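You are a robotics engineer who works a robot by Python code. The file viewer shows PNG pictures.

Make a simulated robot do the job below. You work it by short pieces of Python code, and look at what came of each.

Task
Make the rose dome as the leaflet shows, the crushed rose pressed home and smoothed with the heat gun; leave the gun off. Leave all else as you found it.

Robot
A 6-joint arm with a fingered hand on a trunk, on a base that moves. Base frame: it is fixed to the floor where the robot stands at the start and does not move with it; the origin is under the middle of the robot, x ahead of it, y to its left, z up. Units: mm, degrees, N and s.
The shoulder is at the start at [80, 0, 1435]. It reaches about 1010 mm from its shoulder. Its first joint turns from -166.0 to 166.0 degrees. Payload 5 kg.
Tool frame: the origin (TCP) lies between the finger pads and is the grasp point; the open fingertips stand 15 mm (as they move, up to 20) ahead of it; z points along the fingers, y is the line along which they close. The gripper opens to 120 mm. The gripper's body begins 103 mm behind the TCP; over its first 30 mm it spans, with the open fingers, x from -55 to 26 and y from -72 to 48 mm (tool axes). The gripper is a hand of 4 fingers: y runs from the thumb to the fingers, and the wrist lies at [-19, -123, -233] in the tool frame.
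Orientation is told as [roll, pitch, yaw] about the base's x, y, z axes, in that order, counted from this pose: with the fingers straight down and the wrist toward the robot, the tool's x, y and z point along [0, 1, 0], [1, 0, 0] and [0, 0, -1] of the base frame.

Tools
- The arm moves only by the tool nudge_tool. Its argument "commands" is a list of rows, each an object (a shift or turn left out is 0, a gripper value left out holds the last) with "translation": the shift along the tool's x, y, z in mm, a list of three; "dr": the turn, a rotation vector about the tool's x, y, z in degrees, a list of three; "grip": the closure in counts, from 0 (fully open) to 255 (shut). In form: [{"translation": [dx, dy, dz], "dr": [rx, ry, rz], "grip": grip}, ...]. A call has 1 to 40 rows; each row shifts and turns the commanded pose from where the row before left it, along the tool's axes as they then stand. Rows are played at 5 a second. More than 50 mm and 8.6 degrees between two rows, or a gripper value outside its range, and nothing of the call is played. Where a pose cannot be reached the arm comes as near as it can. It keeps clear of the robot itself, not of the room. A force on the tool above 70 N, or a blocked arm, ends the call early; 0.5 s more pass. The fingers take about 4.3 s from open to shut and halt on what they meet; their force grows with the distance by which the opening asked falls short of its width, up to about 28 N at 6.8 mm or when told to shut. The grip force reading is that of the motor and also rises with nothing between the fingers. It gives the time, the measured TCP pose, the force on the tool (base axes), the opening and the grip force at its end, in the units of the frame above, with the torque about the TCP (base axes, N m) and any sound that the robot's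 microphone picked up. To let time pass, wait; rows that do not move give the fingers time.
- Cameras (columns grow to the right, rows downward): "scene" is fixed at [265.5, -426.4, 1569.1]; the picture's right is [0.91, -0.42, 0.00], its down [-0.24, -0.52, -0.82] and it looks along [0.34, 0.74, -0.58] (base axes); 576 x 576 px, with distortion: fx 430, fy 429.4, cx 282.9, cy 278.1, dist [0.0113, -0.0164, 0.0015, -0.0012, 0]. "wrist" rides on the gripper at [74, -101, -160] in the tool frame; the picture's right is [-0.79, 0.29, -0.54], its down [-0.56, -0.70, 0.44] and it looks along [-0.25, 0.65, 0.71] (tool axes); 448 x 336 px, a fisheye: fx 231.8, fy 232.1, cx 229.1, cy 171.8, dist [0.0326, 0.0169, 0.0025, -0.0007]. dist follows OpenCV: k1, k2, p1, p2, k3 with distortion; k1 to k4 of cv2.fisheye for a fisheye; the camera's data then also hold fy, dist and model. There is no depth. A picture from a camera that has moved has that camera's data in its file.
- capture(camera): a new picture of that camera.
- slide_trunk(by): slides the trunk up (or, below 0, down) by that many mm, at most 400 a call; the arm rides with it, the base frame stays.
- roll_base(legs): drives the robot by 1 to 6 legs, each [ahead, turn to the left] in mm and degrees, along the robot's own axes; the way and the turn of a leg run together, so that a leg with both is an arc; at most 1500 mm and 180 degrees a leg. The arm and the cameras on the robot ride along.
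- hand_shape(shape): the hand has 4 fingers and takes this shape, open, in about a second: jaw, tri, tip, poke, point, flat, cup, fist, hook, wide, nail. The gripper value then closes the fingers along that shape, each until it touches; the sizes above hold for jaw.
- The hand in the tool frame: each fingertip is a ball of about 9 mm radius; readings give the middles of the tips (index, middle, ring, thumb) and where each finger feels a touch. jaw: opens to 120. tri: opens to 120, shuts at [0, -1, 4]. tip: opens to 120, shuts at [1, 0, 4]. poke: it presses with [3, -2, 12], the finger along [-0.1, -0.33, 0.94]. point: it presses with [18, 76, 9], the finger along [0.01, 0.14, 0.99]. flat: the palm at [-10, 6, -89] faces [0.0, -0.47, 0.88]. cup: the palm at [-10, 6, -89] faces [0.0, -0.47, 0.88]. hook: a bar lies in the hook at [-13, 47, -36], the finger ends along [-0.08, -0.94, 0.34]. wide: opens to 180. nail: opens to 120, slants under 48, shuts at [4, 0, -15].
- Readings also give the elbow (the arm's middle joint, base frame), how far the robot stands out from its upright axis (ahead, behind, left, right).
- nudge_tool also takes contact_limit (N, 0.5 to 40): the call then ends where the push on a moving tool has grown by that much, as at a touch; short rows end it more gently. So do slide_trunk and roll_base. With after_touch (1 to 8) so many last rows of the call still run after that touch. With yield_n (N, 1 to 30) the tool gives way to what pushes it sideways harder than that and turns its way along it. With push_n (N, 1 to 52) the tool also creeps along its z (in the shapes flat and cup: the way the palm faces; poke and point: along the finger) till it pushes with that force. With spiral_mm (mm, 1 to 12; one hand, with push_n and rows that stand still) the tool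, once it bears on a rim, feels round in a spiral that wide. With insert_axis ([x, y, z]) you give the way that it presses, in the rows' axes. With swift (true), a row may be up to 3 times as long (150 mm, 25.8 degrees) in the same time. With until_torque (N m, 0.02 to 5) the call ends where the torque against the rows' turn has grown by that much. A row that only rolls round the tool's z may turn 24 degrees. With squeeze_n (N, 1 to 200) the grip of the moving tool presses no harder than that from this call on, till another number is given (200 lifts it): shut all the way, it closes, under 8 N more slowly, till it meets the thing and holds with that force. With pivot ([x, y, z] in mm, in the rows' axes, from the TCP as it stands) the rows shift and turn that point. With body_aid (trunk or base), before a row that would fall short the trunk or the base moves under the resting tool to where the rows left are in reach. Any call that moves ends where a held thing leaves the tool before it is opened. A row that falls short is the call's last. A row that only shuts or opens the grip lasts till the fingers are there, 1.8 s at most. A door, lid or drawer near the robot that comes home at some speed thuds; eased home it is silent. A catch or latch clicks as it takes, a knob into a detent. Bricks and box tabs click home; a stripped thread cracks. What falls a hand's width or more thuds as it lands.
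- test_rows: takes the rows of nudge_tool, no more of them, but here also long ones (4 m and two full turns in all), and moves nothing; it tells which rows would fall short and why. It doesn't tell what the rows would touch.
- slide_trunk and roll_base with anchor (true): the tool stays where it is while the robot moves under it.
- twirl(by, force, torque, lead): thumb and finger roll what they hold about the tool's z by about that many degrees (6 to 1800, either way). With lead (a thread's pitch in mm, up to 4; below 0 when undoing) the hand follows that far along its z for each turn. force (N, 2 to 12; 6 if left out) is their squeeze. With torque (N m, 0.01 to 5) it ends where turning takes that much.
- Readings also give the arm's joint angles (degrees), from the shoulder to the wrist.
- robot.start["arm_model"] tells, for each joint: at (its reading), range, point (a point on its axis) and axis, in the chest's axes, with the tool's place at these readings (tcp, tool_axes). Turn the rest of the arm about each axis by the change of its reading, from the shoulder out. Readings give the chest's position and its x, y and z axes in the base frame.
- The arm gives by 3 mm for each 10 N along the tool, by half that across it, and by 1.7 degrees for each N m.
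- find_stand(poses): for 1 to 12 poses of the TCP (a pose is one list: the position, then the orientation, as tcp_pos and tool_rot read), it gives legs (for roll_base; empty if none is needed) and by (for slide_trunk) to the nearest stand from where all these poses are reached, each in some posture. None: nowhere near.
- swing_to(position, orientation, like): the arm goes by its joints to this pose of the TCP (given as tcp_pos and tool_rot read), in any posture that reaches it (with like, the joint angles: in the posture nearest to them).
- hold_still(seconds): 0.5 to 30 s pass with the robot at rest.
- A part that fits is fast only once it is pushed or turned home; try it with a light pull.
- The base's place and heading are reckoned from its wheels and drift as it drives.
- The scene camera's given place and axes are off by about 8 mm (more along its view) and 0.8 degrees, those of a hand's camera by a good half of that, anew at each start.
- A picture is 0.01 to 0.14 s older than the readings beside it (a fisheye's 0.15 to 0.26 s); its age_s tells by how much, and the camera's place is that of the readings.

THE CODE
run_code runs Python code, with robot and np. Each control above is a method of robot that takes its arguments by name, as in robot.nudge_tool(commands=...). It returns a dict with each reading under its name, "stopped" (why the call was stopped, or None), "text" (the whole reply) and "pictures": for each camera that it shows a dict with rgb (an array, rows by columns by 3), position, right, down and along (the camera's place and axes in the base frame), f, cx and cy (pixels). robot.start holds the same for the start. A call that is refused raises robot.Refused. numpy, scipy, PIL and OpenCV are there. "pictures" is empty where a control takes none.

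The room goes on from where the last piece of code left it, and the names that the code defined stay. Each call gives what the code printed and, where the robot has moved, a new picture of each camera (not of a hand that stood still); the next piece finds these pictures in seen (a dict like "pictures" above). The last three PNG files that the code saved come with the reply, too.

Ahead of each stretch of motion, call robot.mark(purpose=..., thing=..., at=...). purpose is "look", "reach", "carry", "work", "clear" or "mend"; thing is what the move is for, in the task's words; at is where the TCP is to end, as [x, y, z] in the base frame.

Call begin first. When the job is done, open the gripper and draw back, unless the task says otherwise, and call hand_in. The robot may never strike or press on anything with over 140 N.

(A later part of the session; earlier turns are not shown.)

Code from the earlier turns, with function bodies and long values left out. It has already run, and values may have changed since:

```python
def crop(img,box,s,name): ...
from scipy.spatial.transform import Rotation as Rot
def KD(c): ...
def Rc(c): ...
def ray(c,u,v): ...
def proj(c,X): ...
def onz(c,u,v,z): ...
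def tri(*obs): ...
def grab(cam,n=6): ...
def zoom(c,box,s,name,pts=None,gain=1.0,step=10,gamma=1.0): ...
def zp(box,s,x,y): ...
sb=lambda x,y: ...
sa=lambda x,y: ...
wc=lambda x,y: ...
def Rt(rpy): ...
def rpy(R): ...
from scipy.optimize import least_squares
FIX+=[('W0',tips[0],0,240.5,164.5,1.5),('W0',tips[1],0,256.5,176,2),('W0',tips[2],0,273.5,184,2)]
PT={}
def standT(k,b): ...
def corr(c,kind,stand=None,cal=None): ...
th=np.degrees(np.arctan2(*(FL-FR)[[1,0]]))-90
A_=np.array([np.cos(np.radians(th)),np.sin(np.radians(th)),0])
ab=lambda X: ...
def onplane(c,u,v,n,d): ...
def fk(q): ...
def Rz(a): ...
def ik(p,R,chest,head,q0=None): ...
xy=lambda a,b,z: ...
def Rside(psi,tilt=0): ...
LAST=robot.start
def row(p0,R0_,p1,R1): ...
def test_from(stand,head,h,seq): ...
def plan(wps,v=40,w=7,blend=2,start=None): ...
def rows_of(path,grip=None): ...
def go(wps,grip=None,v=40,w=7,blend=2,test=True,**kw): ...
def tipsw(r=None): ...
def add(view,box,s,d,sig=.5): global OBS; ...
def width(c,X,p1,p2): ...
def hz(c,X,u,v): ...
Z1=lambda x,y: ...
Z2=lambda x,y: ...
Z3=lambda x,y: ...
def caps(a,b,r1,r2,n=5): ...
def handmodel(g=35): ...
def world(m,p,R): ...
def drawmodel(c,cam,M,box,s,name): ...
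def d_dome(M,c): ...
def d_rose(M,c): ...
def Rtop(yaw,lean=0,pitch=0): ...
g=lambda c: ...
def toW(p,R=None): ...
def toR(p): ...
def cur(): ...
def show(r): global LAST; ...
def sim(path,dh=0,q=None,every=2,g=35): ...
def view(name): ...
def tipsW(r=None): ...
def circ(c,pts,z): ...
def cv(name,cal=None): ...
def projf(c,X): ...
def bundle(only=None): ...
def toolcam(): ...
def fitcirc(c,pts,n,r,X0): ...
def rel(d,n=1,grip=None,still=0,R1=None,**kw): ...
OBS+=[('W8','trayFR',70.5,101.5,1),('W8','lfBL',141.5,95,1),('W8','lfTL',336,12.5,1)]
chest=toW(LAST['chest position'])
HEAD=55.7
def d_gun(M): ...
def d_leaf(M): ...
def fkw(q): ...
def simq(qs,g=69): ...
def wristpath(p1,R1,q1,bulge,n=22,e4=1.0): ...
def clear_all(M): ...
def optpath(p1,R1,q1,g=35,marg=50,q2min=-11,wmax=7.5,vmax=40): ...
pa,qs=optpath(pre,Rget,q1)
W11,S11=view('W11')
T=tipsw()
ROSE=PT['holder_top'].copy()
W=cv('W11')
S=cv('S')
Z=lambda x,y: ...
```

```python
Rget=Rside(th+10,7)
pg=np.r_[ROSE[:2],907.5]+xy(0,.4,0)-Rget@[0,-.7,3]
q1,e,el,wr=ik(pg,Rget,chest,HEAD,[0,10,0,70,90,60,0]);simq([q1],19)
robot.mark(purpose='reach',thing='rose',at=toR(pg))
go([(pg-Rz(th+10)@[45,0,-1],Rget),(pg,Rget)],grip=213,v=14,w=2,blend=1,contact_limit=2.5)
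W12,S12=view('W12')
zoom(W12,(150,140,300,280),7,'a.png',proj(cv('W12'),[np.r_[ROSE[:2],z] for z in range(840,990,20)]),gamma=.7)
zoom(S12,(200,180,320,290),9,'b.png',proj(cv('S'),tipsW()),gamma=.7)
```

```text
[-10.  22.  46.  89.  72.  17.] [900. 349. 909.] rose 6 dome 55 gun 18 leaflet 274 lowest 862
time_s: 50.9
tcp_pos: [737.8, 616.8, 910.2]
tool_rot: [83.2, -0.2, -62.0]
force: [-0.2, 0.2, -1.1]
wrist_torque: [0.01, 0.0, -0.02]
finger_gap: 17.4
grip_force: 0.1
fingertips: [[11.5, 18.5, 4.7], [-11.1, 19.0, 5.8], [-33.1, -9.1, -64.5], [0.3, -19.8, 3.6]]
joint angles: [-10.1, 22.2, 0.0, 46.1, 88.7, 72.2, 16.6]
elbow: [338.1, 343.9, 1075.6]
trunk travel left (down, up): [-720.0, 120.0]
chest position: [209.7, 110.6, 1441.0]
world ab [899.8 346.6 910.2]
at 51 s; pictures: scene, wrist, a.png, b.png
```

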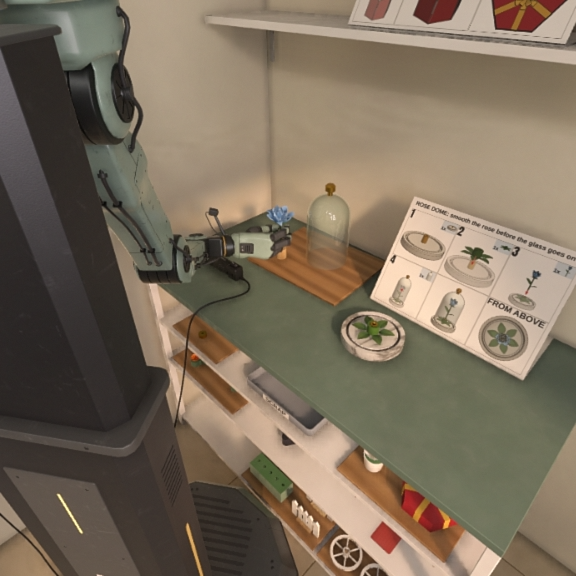

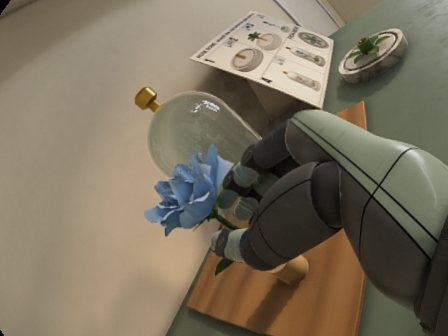

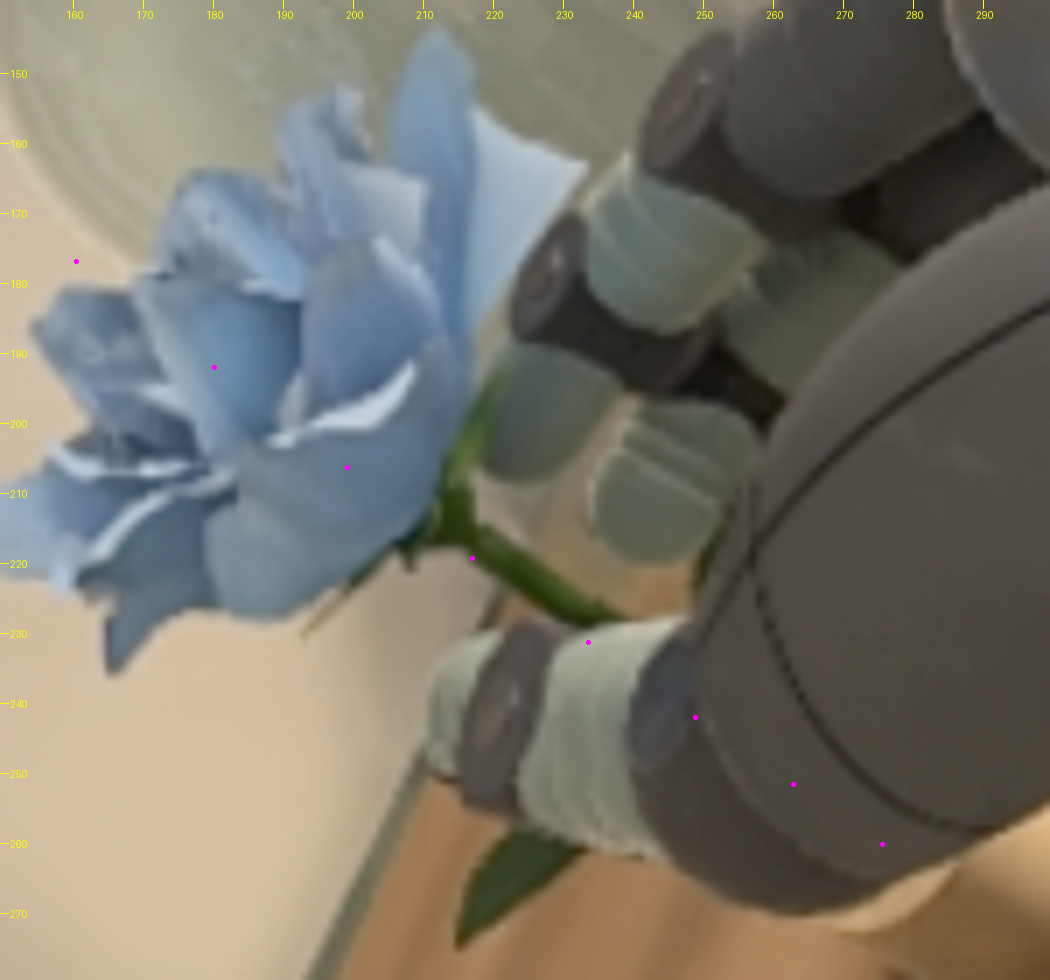

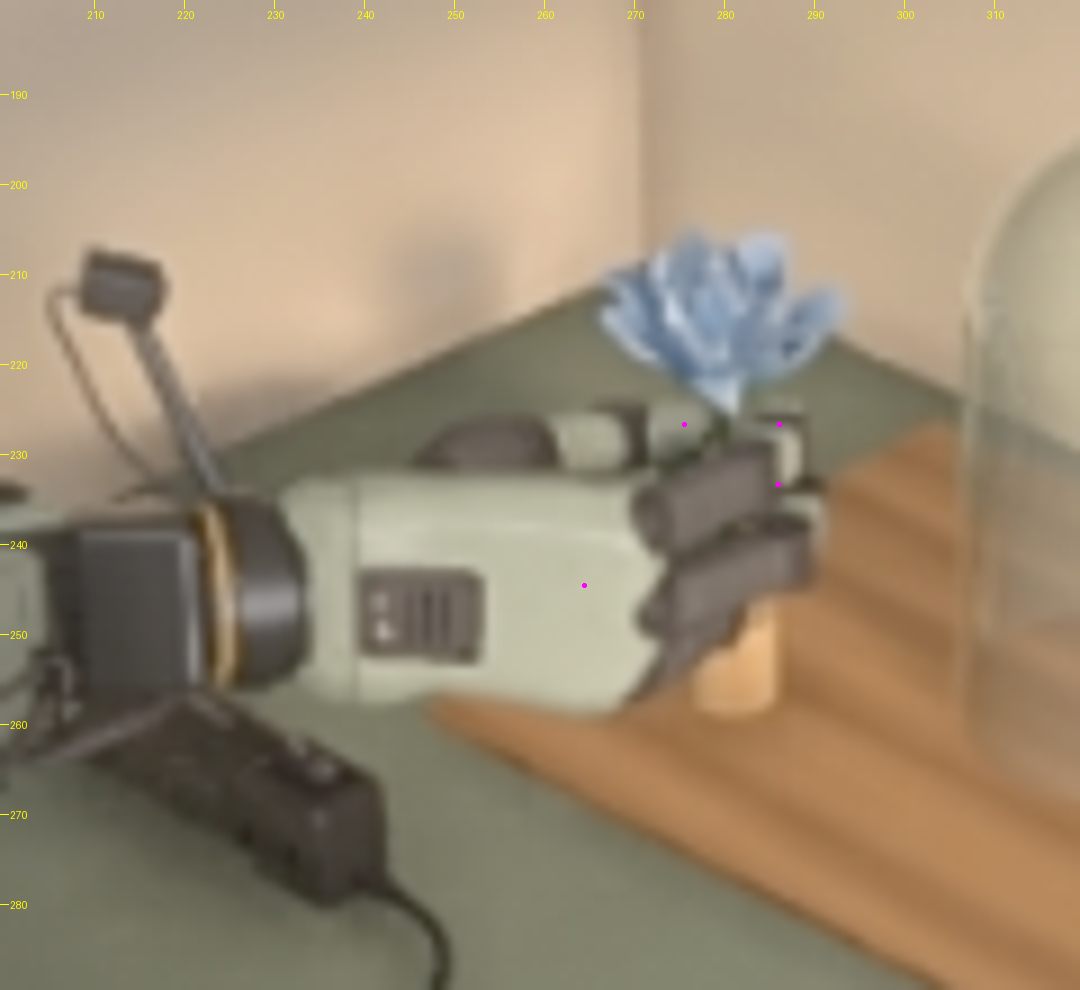

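```python
add('W12',(150,140),7,dict(leafB=(457,951),petA=(588,164),petB=(113,678),petC=(441,26),neck=(455,525)),.4)
add('W11',(115,185),8,dict(petA=(579,186),petB=(194,577),petC=(463,59),neck=(472,443)),.4)
add('S',(255,195),14,dict(petA=(368,437)),.6)
OBS+=[('W12','knob',146,97.3,.8),('W12','trayFL',186.3,305.5,1.2),('W12','lfTL',189.5,58,1.2),('W12','trayFR',365,100,1.2)]
bundle(['holder_top','neck','petA','petB','petC','knob','trayFL','trayFR','lfTL']);TC=toolcam()
def toolpose(name):
    c=cv(name);R=Rc(c)@Rc(TC).T;U,_,Vt=np.linalg.svd(R);R=U@Vt;return c['position']-R@TC['position'],R
p,R=toolpose('W12');print(ab(p),R.T@(PT['neck']-p),R.T@(PT['holder_top']-p))
Z=lambda x,y:zp((150,140),7,x,y)
for zz in (2,4,6): print([onplane(TC,*Z(*a),np.array([0,0,1.]),zz) for a in [(500,555),(575,605)]])
```

```text
cal [-1.85, 3.02, 5.96, -0.79, -0.66, 0.17] [-0.07, -1.23, -0.18, 0.11, -0.16, 0.05] {0: [0.0, 0.0, 0.0], 1: [4.31, 1.96, 2.03]} cost 391.0
holder_top [903.2 349.4 841.3] +- [1.3 0.9 1. ] [('W1', 0.2), ('S', 0.2), ('W0', 0.2), ('W2', 0.2), ('W3', 0.3), ('W11', 0.2)]
knob [ 998.2  239.4 1048. ] +- [1.4 1.3 0.7] [('W0', 0.3), ('S', 0.6), ('W3', 0.2), ('W11', 0.4), ('W12', 0.7)]
lfTL [1087.5   22.7 1063.7] +- [1.9 1.7 0.9] [('S', 0.3), ('W0', 0.4), ('W3', 0.4), ('W8', 0.3), ('W11', 0.3), ('W12', 0.4)]
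neck [901.7 350.6 925.6] +- [4.1 1.  1.8] [('W12', 0.1), ('W11', 0.1)]
petA [874.6 316.9 943.5] +- [1.7 0.9 0.8] [('W12', 0.2), ('W11', 0.3), ('S', 0.2)]
petB [890.2 390.9 956.3] +- [5.2 1.6 1.7] [('W12', 0.0), ('W11', 0.0)]
petC [883.5 309.4 964.7] +- [2.9 1.  0.9] [('W12', 0.2), ('W11', 0.4)]
trayFL [819.5 417.4 805.8] +- [1.3 1.1 1.3] [('W1', 0.6), ('S', 0.5), ('W2', 0.7), ('W12', 170.4)]
trayFR [839.2  69.7 806.1] +- [1.4 1.2 1. ] [('W0', 1.1), ('W1', 0.6), ('S', 0.7), ('W2', 0.4), ('W8', 0.2), ('W12', 1.8)]
[900.1 347.5 909.9] [15.9 -2.7  0.2] [-67.7  -1.6  11.6]
[array([ 8.2, -1.9,  2. ]), array([-3.6, -2.3,  2. ])]
[array([ 7.4, -0.6,  4. ]), array([-4.6, -1.1,  4. ])]
[array([6.6, 0.6, 6. ]), array([-5.6,  0.1,  6. ])]
at 51 s; pictures: none, as the robot has not moved
```

```python
OBS[:]=[(o[0],'trayBL',*o[2:]) if o[:2]==('W12','trayFL') else o for o in OBS]
show(robot.nudge_tool(commands=[dict(grip=255),dict(translation=[0,0,0]),dict(translation=[0,0,0])]))
W13,S13=view('W13')
zoom(W13,(140,140,320,300),6,'a.png',proj(TC,np.array(LAST['fingertips'])),gamma=.7)
zoom(S13,(240,190,320,270),12,'b.png',gamma=.7)
```

```text
time_s: 53.4
tcp_pos: [740.3, 619.2, 908.7]
tool_rot: [83.1, -0.6, -61.9]
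force: [3.0, 3.0, 0.4]
mean force: [0.91, 1.12, 0.41]
wrist_torque: [-0.08, -0.01, 0.0]
finger_gap: 0.0
grip_force: 27.7
fingertips: [[9.5, 6.5, 4.3], [-13.8, 10.4, 4.2], [-33.0, -4.8, -78.2], [-0.1, -7.3, 2.4]]
touch: [[11.2, 2.2, -0.9], [-14.1, 4.5, 3.0], -, [-0.3, -1.9, -0.6]]
joint angles: [-10.1, 22.5, 0.0, 45.7, 88.5, 72.2, 16.7]
elbow: [341.8, 346.2, 1078.4]
trunk travel left (down, up): [-720.0, 120.0]
chest position: [209.8, 110.9, 1441.1]
world ab [902.8 348.5 908.7]
at 53 s; pictures: scene, wrist, a.png, b.png
```

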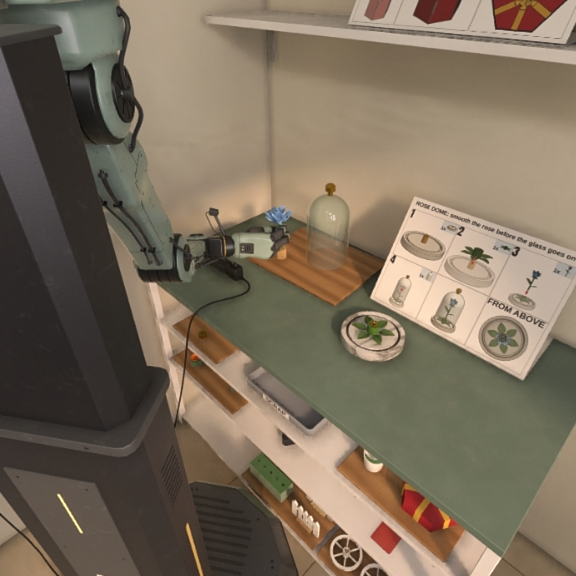

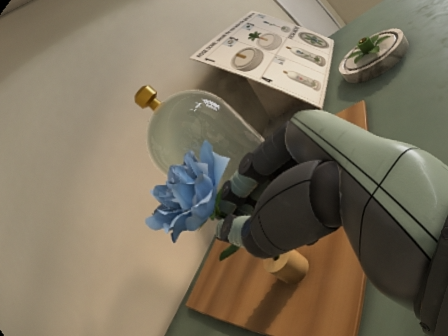

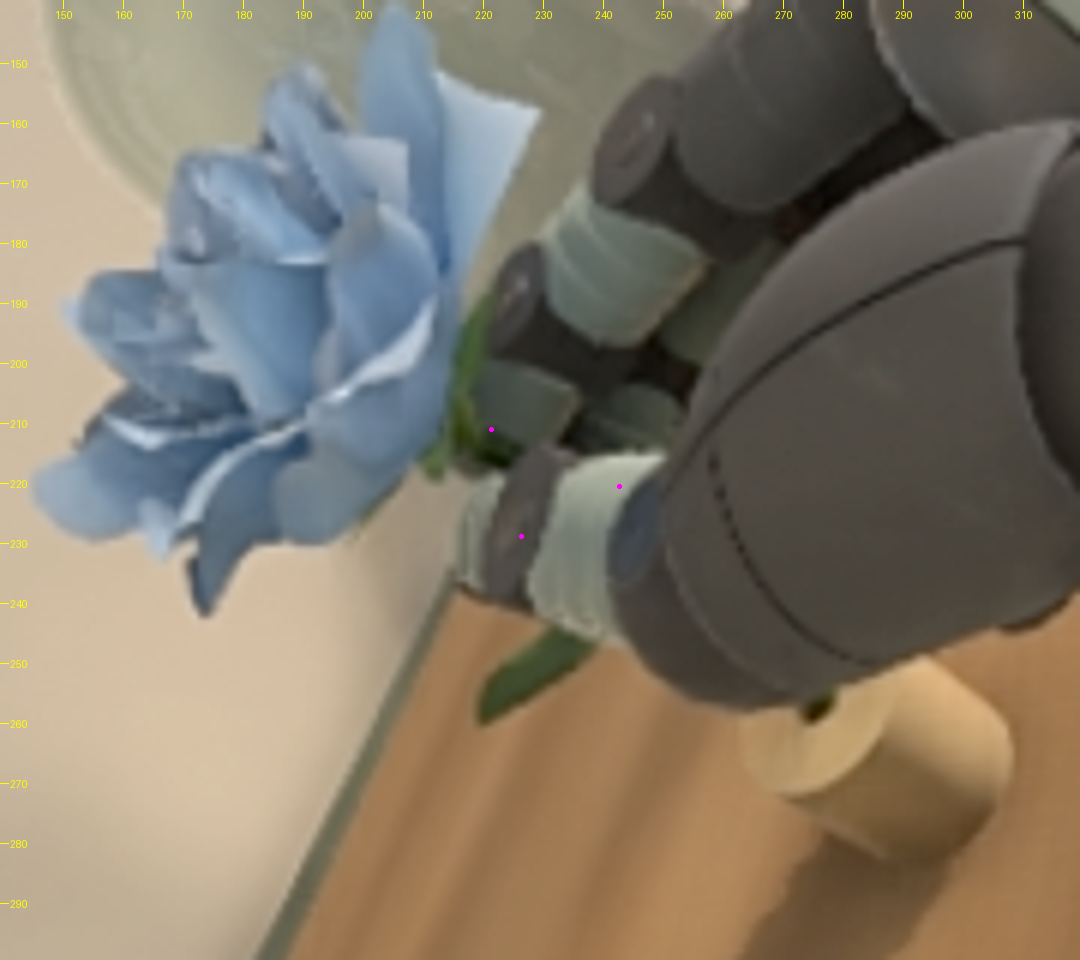

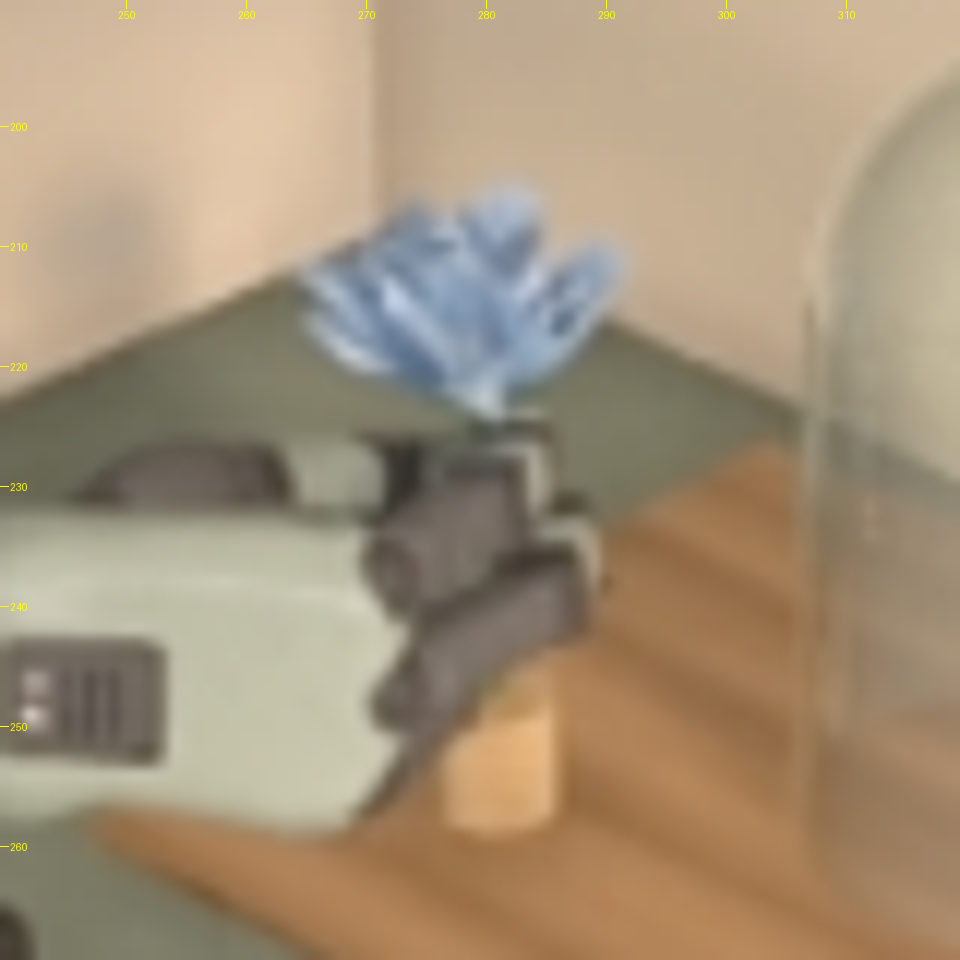

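```python
robot.mark(purpose='carry',thing='rose',at=toR(PT['sock']+[0,0,75]))
rel((1,.5,18),n=4,yield_n=2)
W14,S14=view('W14')
zoom(W14,(140,140,320,300),6,'a.png',gamma=.7)
zoom(S14,(240,190,320,270),12,'b.png',gamma=.7)
```

```text
time_s: 54.6
tcp_pos: [741.1, 619.4, 927.1]
tool_rot: [82.6, -0.6, -61.9]
force: [0.6, -0.6, -0.4]
wrist_torque: [-0.06, -0.04, 0.02]
finger_gap: 0.0
grip_force: 27.7
fingertips: [[12.0, 4.5, 4.2], [-13.6, 9.8, 4.8], [-33.0, -4.8, -78.2], [-1.6, -7.3, 3.4]]
touch: [[12.8, 1.8, -1.0], [-13.4, 5.1, 2.0], -, [0.1, -0.7, -1.2]]
joint angles: [-10.0, 20.8, 0.0, 52.0, 90.3, 72.0, 11.4]
elbow: [335.2, 334.3, 1075.0]
trunk travel left (down, up): [-720.0, 120.0]
chest position: [211.3, 110.2, 1441.6]
world ab [903.6 348.5 927.1]
at 55 s; pictures: scene, wrist, a.png, b.png
```

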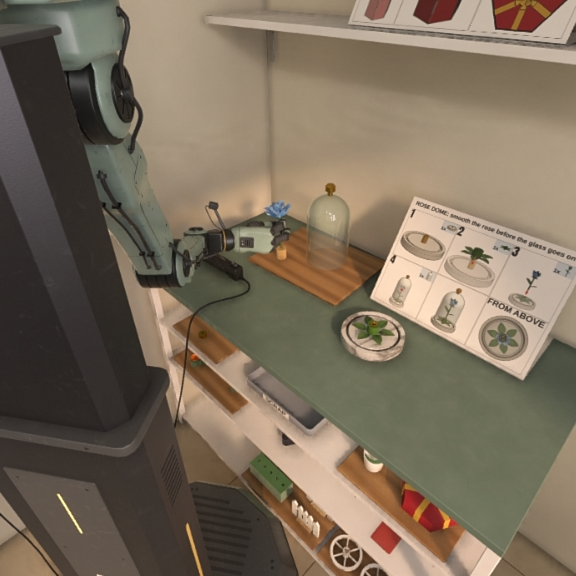

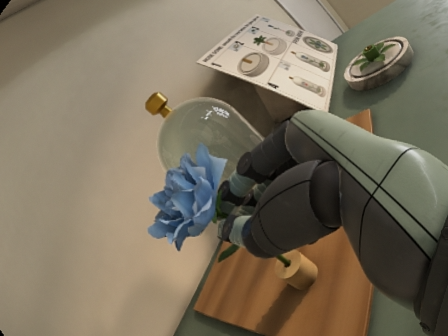

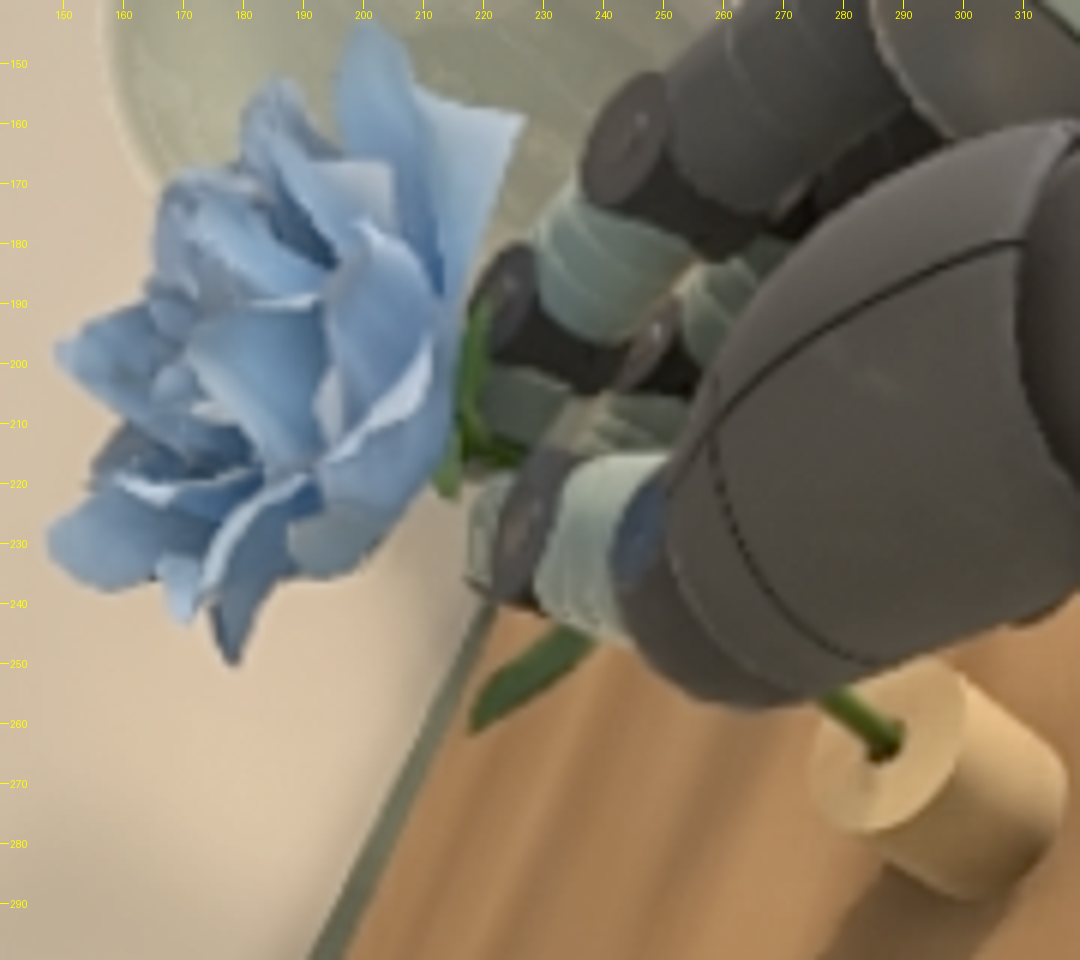

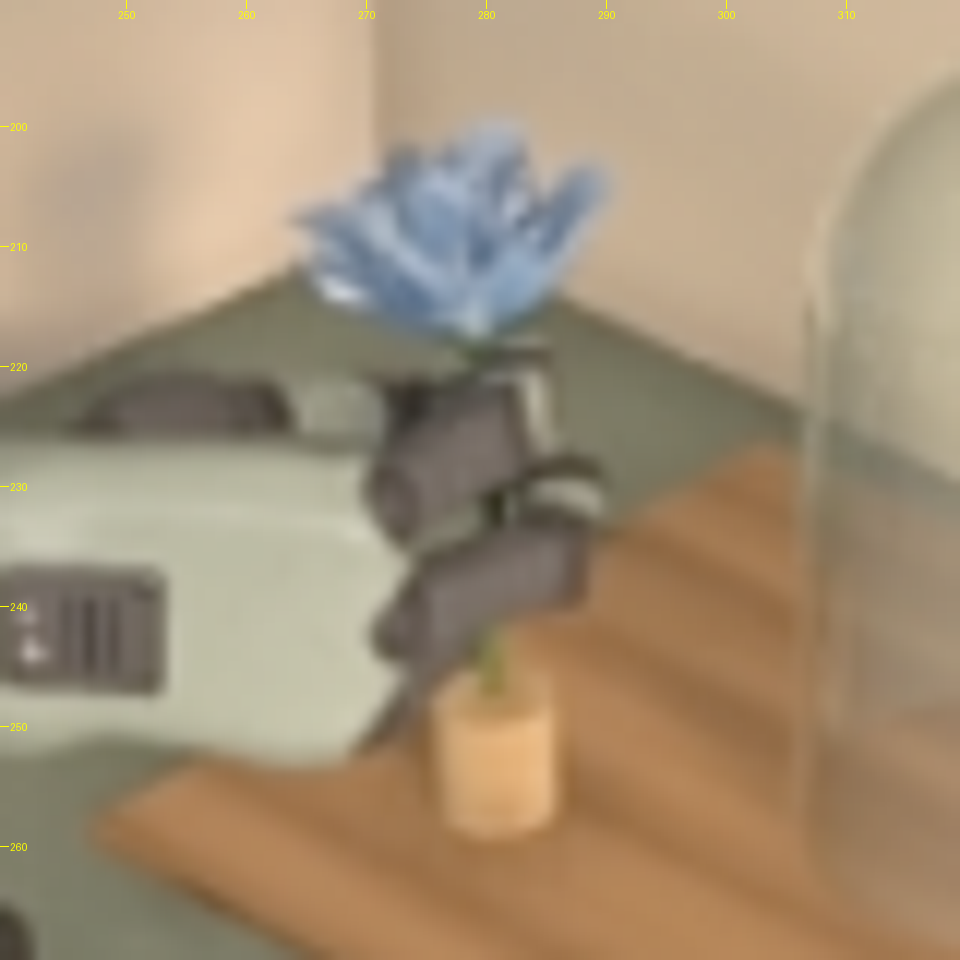

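```python
bundle(['holder_top','neck','petA','petB','petC','leafB']);TC=toolcam();S=cv('S');ROSE=PT['holder_top'].copy()
RM={k:PT[k]-ROSE for k in('petA','petB','petC','neck','leafB','leafA')}
def rosepose(name,obs,sobs={},x0=None):
    c=cv(name)
    def f(x):
        Q=Rot.from_rotvec(x[3:],degrees=True).as_matrix()
        return np.concatenate([projf(c,Q@RM[k]+x[:3])-v for k,v in obs.items()]+[projf(S,Q@RM[k]+x[:3])-v for k,v in sobs.items()])
    s=least_squares(f,np.r_[ROSE,0,0,0] if x0 is None else x0);Q=Rot.from_rotvec(s.x[3:],degrees=True).as_matrix();print(name,'stem point at holder level',ab(s.x[:3]),'axis deg',np.degrees(ab(Q[:,2])[:2]),'spin',s.x[5].round(1),s.fun);return s.x[:3],Q
Z=lambda x,y:zp((140,140),6,x,y)
rosepose('W13',dict(petA=Z(543,109),petB=Z(204,617),petC=Z(398,0),neck=Z(470,440)),dict(petA=zp((240,190),12,497,420)))
t,Q=rosepose('W14',dict(petA=Z(526,116),petB=Z(234,668),petC=Z(367,12),neck=Z(472,445)),dict(petA=zp((240,190),12,478,338)))
print(proj(cv('W14'),Q@RM['leafB']+t),Z(470,733))
print('stem low',tri((cv('W14'),*Z(835,700)),(S,*zp((240,190),12,491,640))),ab(onz(cv('W14'),*Z(884,742),841.3)))
zoom(W11,(165,225,230,280),16,'a.png',gamma=.7)
```

```text
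cal [-1.12, 2.87, 5.84, -0.79, -0.69, 0.18] [-0.02, -1.12, 0.2, 0.13, -0.2, 0.06] {0: [0.0, 0.0, 0.0], 1: [4.42, 2.17, 2.03]} cost 45.5
holder_top [903.3 349.5 841.3] +- [1.3 0.9 1. ] [('W1', 0.1), ('S', 0.2), ('W0', 0.2), ('W2', 0.3), ('W3', 0.4), ('W11', 0.1)]
leafB [905.9 394.  898.2] +- [4.2 1.4 2.6] [('W11', 0.2), ('W1', 0.4), ('W12', 0.2)]
neck [901.2 350.7 926.1] +- [4.1 0.9 1.8] [('W12', 0.0), ('W11', 0.0)]
petA [874.9 317.  943.5] +- [1.7 0.9 0.8] [('W12', 0.3), ('W11', 0.3), ('S', 0.3)]
petB [888.4 391.  957. ] +- [5.1 1.5 1.7] [('W12', 0.0), ('W11', 0.1)]
petC [884.  309.3 964.6] +- [2.9 1.  0.9] [('W12', 0.2), ('W11', 0.3)]
W13 stem point at holder level [897.3 338.1 843.2] axis deg [0.8 7.8] spin 4.1 [ 0.5 -0.2  0.1 -0.2 -0.2  0.8 -0.2 -0.4 -0.8 -0.7]
W14 stem point at holder level [899.3 330.  860.9] axis deg [ 0.  13.9] spin 3.8 [ 0.3 -0.5 -0.   0.  -0.   0.6 -0.2 -0.1 -0.1 -0. ]
[231.9 273. ] (217.83333333333331, 261.6666666666667)
stem low (array([725.2, 638.7, 858.8]), [0.0, 0.0]) [904.  348.  841.3]
at 55 s; pictures: a.png
```

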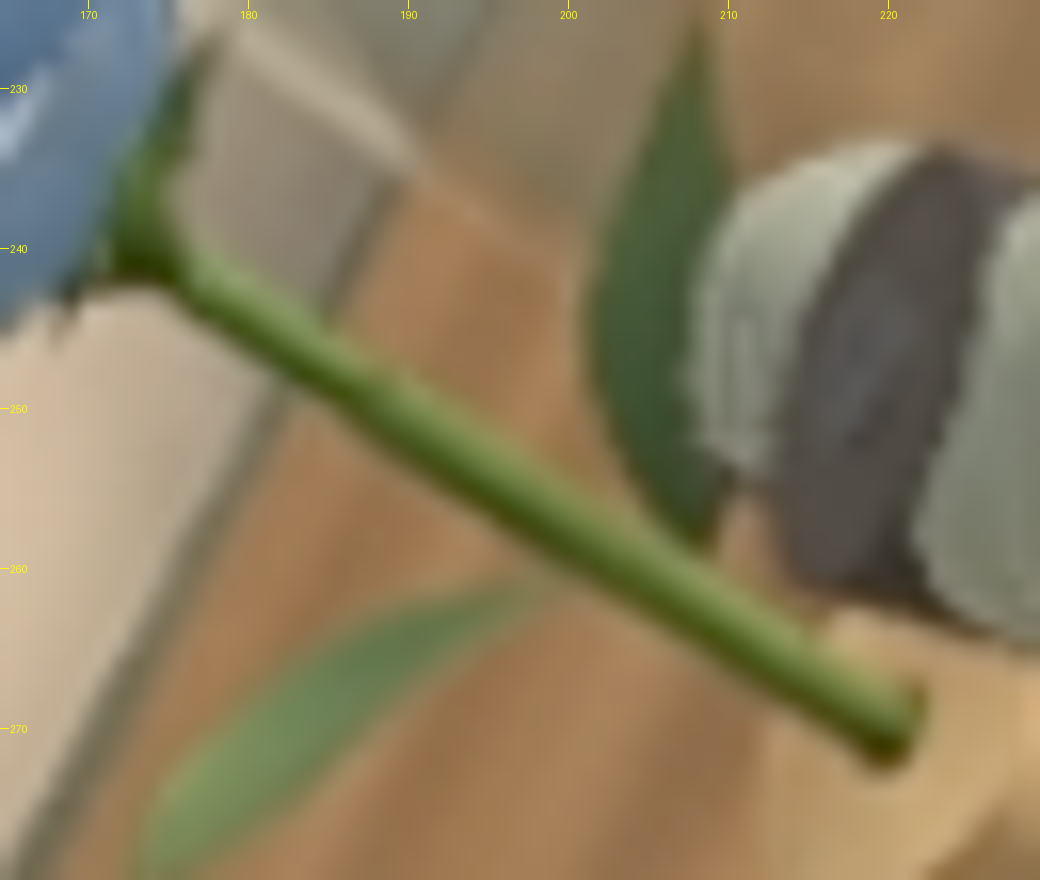

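```python
robot.mark(purpose='mend',thing='rose',at=list(LAST['tcp_pos']))
show(robot.nudge_tool(commands=[dict(grip=255)]+[dict(translation=[0,0,0])]*3,squeeze_n=5))
W15,S15=view('W15')
zoom(W15,(140,130,320,300),6,'a.png',gamma=.7)
zoom(S15,(240,190,320,270),12,'b.png',gamma=.7)
```

```text
time_s: 55.7
tcp_pos: [739.6, 618.5, 928.2]
tool_rot: [82.6, -0.6, -61.9]
force: [-0.2, -0.4, -1.0]
mean force: [0.39, -0.78, -0.6]
wrist_torque: [-0.04, -0.01, 0.03]
finger_gap: 0.2
grip_force: 5.3
fingertips: [[10.5, 7.7, 4.2], [-11.1, 11.7, 4.8], [-33.0, -4.8, -78.2], [-1.4, -8.1, 2.6]]
touch: [[9.7, 1.9, -1.4], [-10.9, 5.7, 2.3], -, [0.6, -0.8, -0.3]]
joint angles: [-10.0, 20.7, 0.0, 52.2, 90.3, 72.0, 11.3]
elbow: [335.2, 334.3, 1075.0]
trunk travel left (down, up): [-720.0, 120.0]
chest position: [211.5, 110.7, 1441.6]
world ab [902.1 348.2 928.2]
at 56 s; pictures: scene, wrist, a.png, b.png
```

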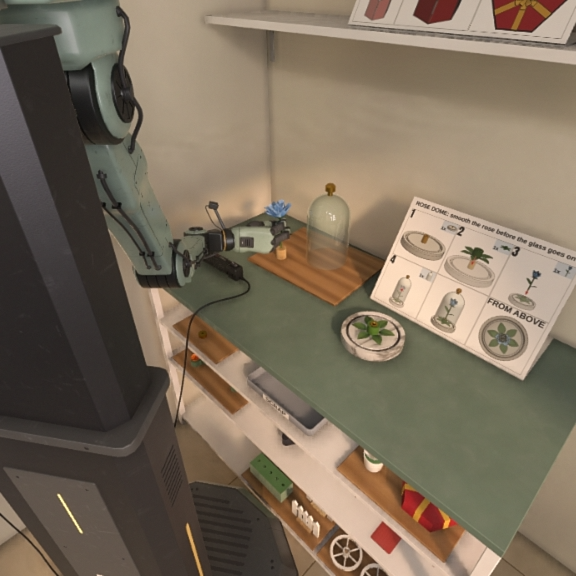

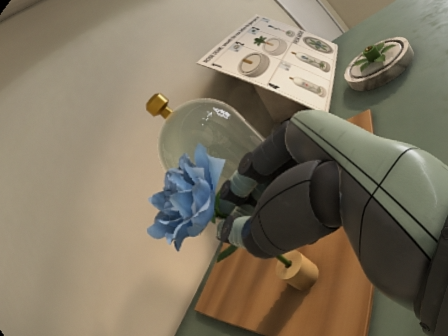

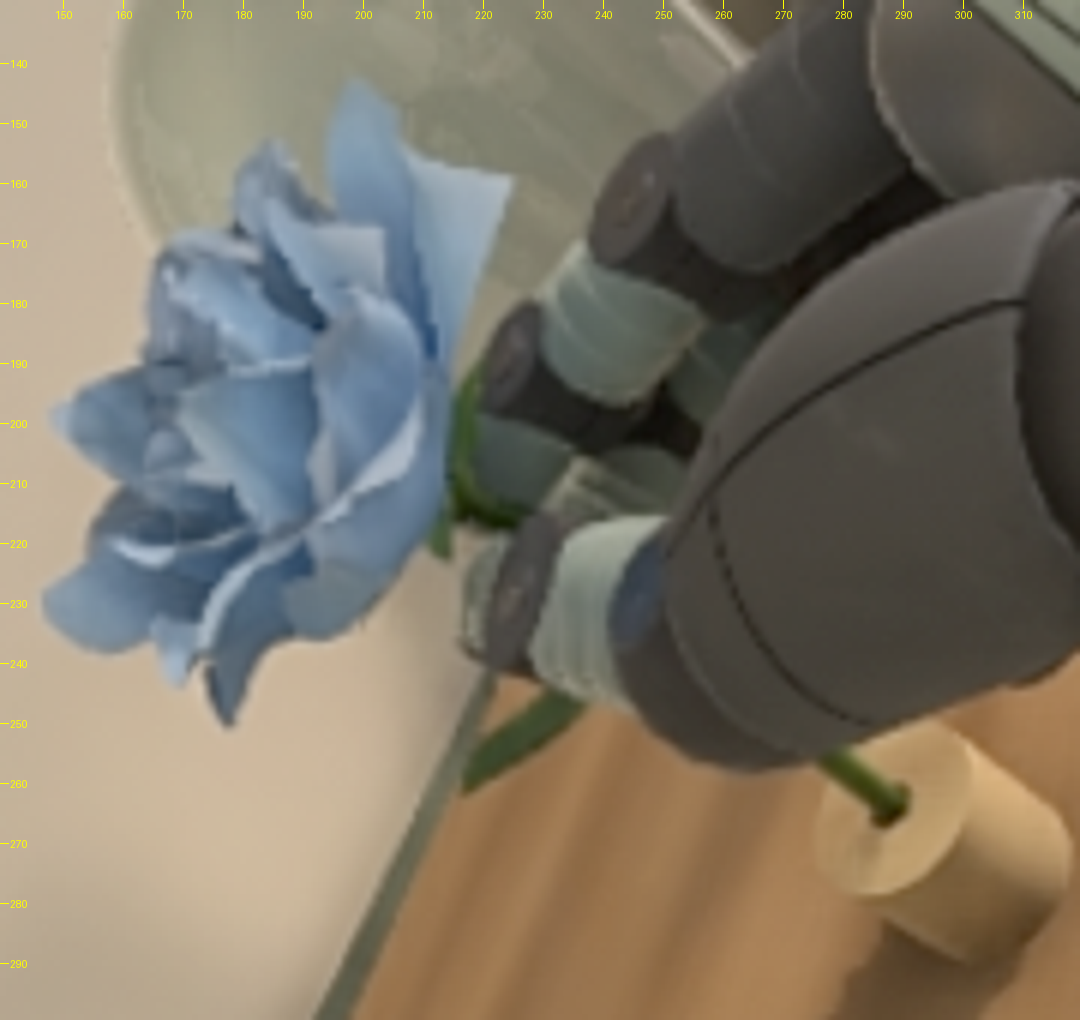

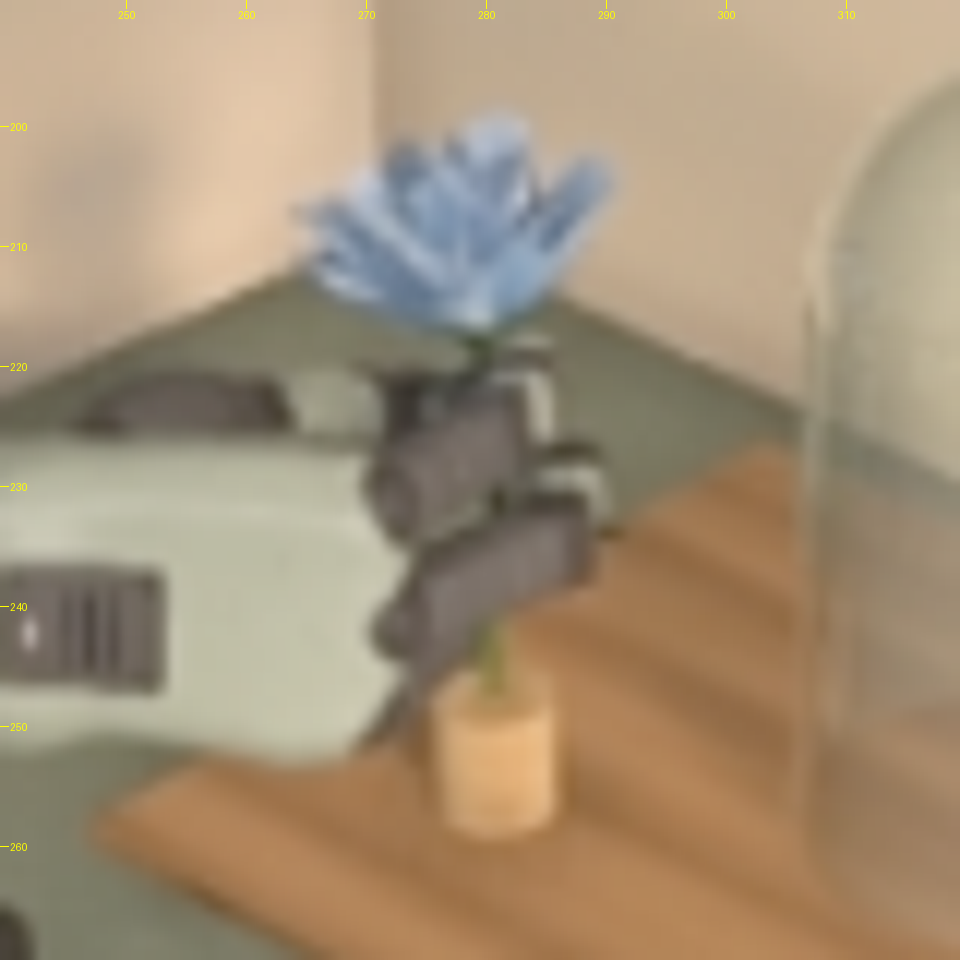

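```python
p,R=cur();Rput=Rside(th-30,7)
ptar=PT['sock']+[0,0,122]-Rput@[0,2,3]
robot.mark(purpose='carry',thing='rose',at=toR(ptar))
pa=[(p+[0,0,z],R) for z in (0,5,12,21,32)]+plan([(p+xy(-50,-25,55),Rside(th+5,7)),(xy(815,200,985),Rside(th-10,7)),(ptar,Rput)],v=30,start=(p+[0,0,44],R))
rs=rows_of(pa);t=robot.test_rows(commands=rs)['text'];print(t)
sim(pa,g=12,every=3)
if t.startswith('every'):
    show(robot.nudge_tool(commands=rs))
    W16,S16=view('W16')
    zoom(W16,(230,210,370,336),8,'a.png',proj(cv('W16'),PT['sock']),gamma=.7)
    zoom(S16,(320,230,420,350),9,'b.png',gamma=.7)
```

```text
every row is in reach
fingertips at the last pose, as now bent (base frame): [[785.0, 181.0, 982.0], [783.0, 178.0, 960.0], [703.0, 211.0, 949.0], [786.0, 196.0, 971.0]]
[902. 348. 928.] [-10.  20.  53.  90.  72.  11.] 0.0 el [ 432.  205. 1074.] wr [651. 429. 938.] rose -7 dome 59 table hand 79 arm 90
[902. 348. 949.] [-10.  19.  59.  92.  72.   6.] 0.0 el [ 425.  198. 1069.] wr [651. 429. 959.] rose -9 dome 59 table hand 100 arm 111
[886. 340. 976.] [-11.  15.  68.  94.  75.   0.] 0.0 el [ 407.  183. 1060.] wr [637. 426. 985.] rose -8 dome 66 table hand 127 arm 137
[841. 284. 984.] [-12.  10.  78.  95.  84.  -2.] 0.0 el [ 379.  156. 1047.] wr [607. 406. 993.] rose 28 dome 86 table hand 134 arm 145
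[819. 204. 984.] [-8.  5. 83. 96. 90. -3.] 0.0 el [ 363.  130. 1040.] wr [609. 363. 993.] rose 104 dome 104 table hand 135 arm 145
[813. 120. 981.] [-0.  1. 88. 96. 88. -3.] 0.0 el [ 346.  105. 1036.] wr [622. 302. 991.] rose 173 dome 137 table hand 132 arm 143
[810.  35. 978.] [10. -1. 90. 95. 85. -3.] 0.0 el [ 335.   91. 1034.] wr [640. 237. 987.] rose 198 dome 192 table hand 128 arm 139
[808. -44. 974.] [20. -1. 89. 95. 81. -3.] 0.0 el [ 334.   85. 1034.] wr [661. 175. 983.] rose 211 dome 230 table hand 125 arm 135
[807. -73. 973.] [24. -1. 89. 95. 79. -3.] 0.0 el [ 335.   83. 1034.] wr [667. 150. 982.] rose 221 dome 235 table hand 124 arm 134
time_s: 60.8
tcp_pos: [782.4, 188.2, 973.3]
tool_rot: [83.1, 0.0, -101.7]
force: [-0.7, -0.1, 0.3]
wrist_torque: [-0.02, -0.02, 0.03]
finger_gap: 1.2
grip_force: 3.7
fingertips: [[11.2, 8.7, 3.3], [-10.9, 9.5, 5.5], [-33.5, -6.1, -73.9], [-1.4, -8.1, 2.6]]
touch: [[13.1, 4.0, -2.0], [-10.4, 4.2, 0.1], -, [-0.1, -0.5, -0.9]]
joint angles: [24.1, -1.2, 0.0, 89.1, 95.2, 78.4, -3.2]
elbow: [281.3, 191.1, 1032.9]
trunk travel left (down, up): [-720.0, 120.0]
chest position: [211.4, 110.5, 1441.6]
world ab [808.1 -73.9 973.3]
at 61 s; pictures: scene, wrist, a.png, b.png
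```

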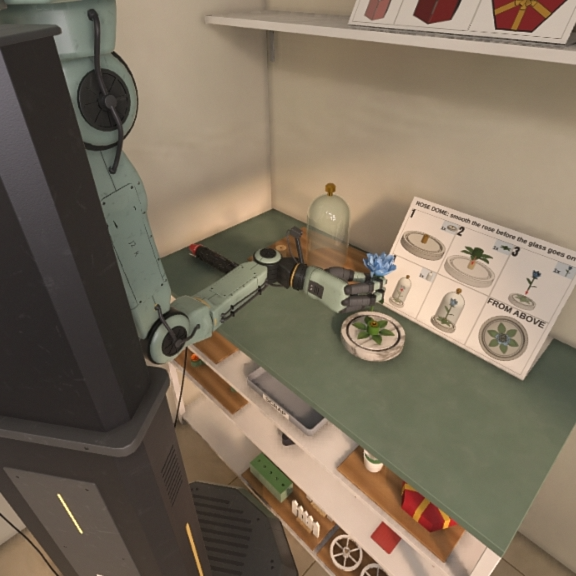

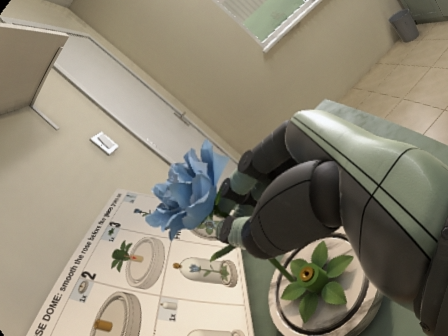

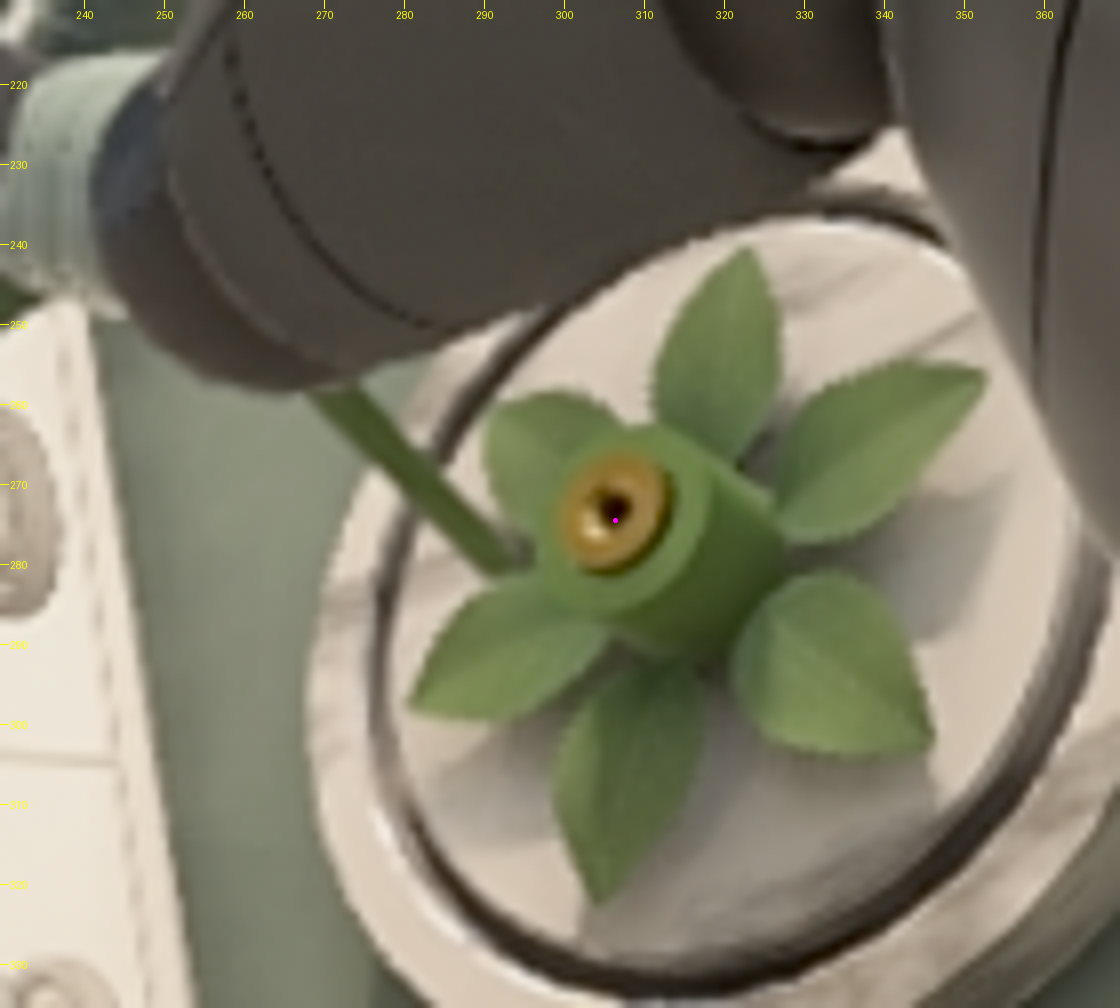

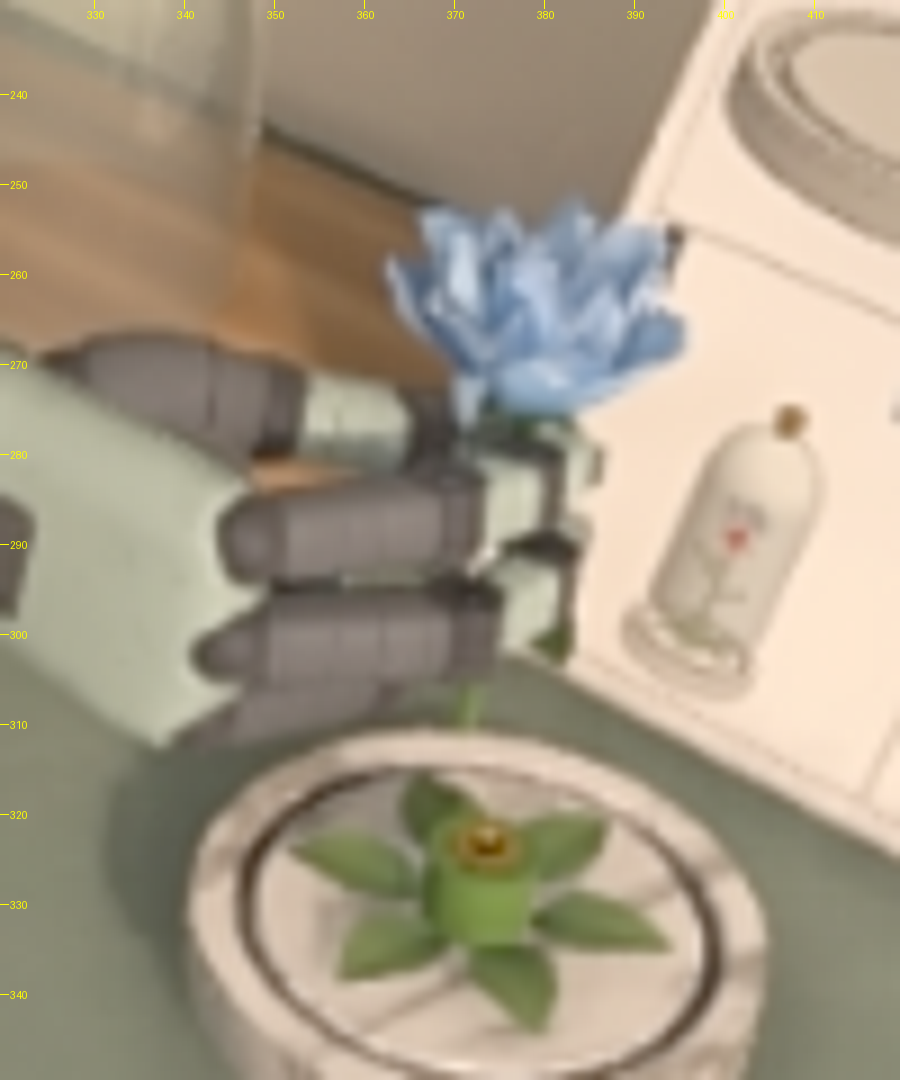

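```python
W16=grab('wrist',12);S16=grab('scene',12)
zoom(W16,(260,245,325,295),16,'a.png',gamma=.7,step=5)
zoom(S16,(355,295,390,335),24,'b.png',gamma=.8,step=5)
zoom(W16,(140,130,320,300),6,'c.png',gamma=.7)
```

```text
at 61 s; pictures: a.png, b.png, c.png
```

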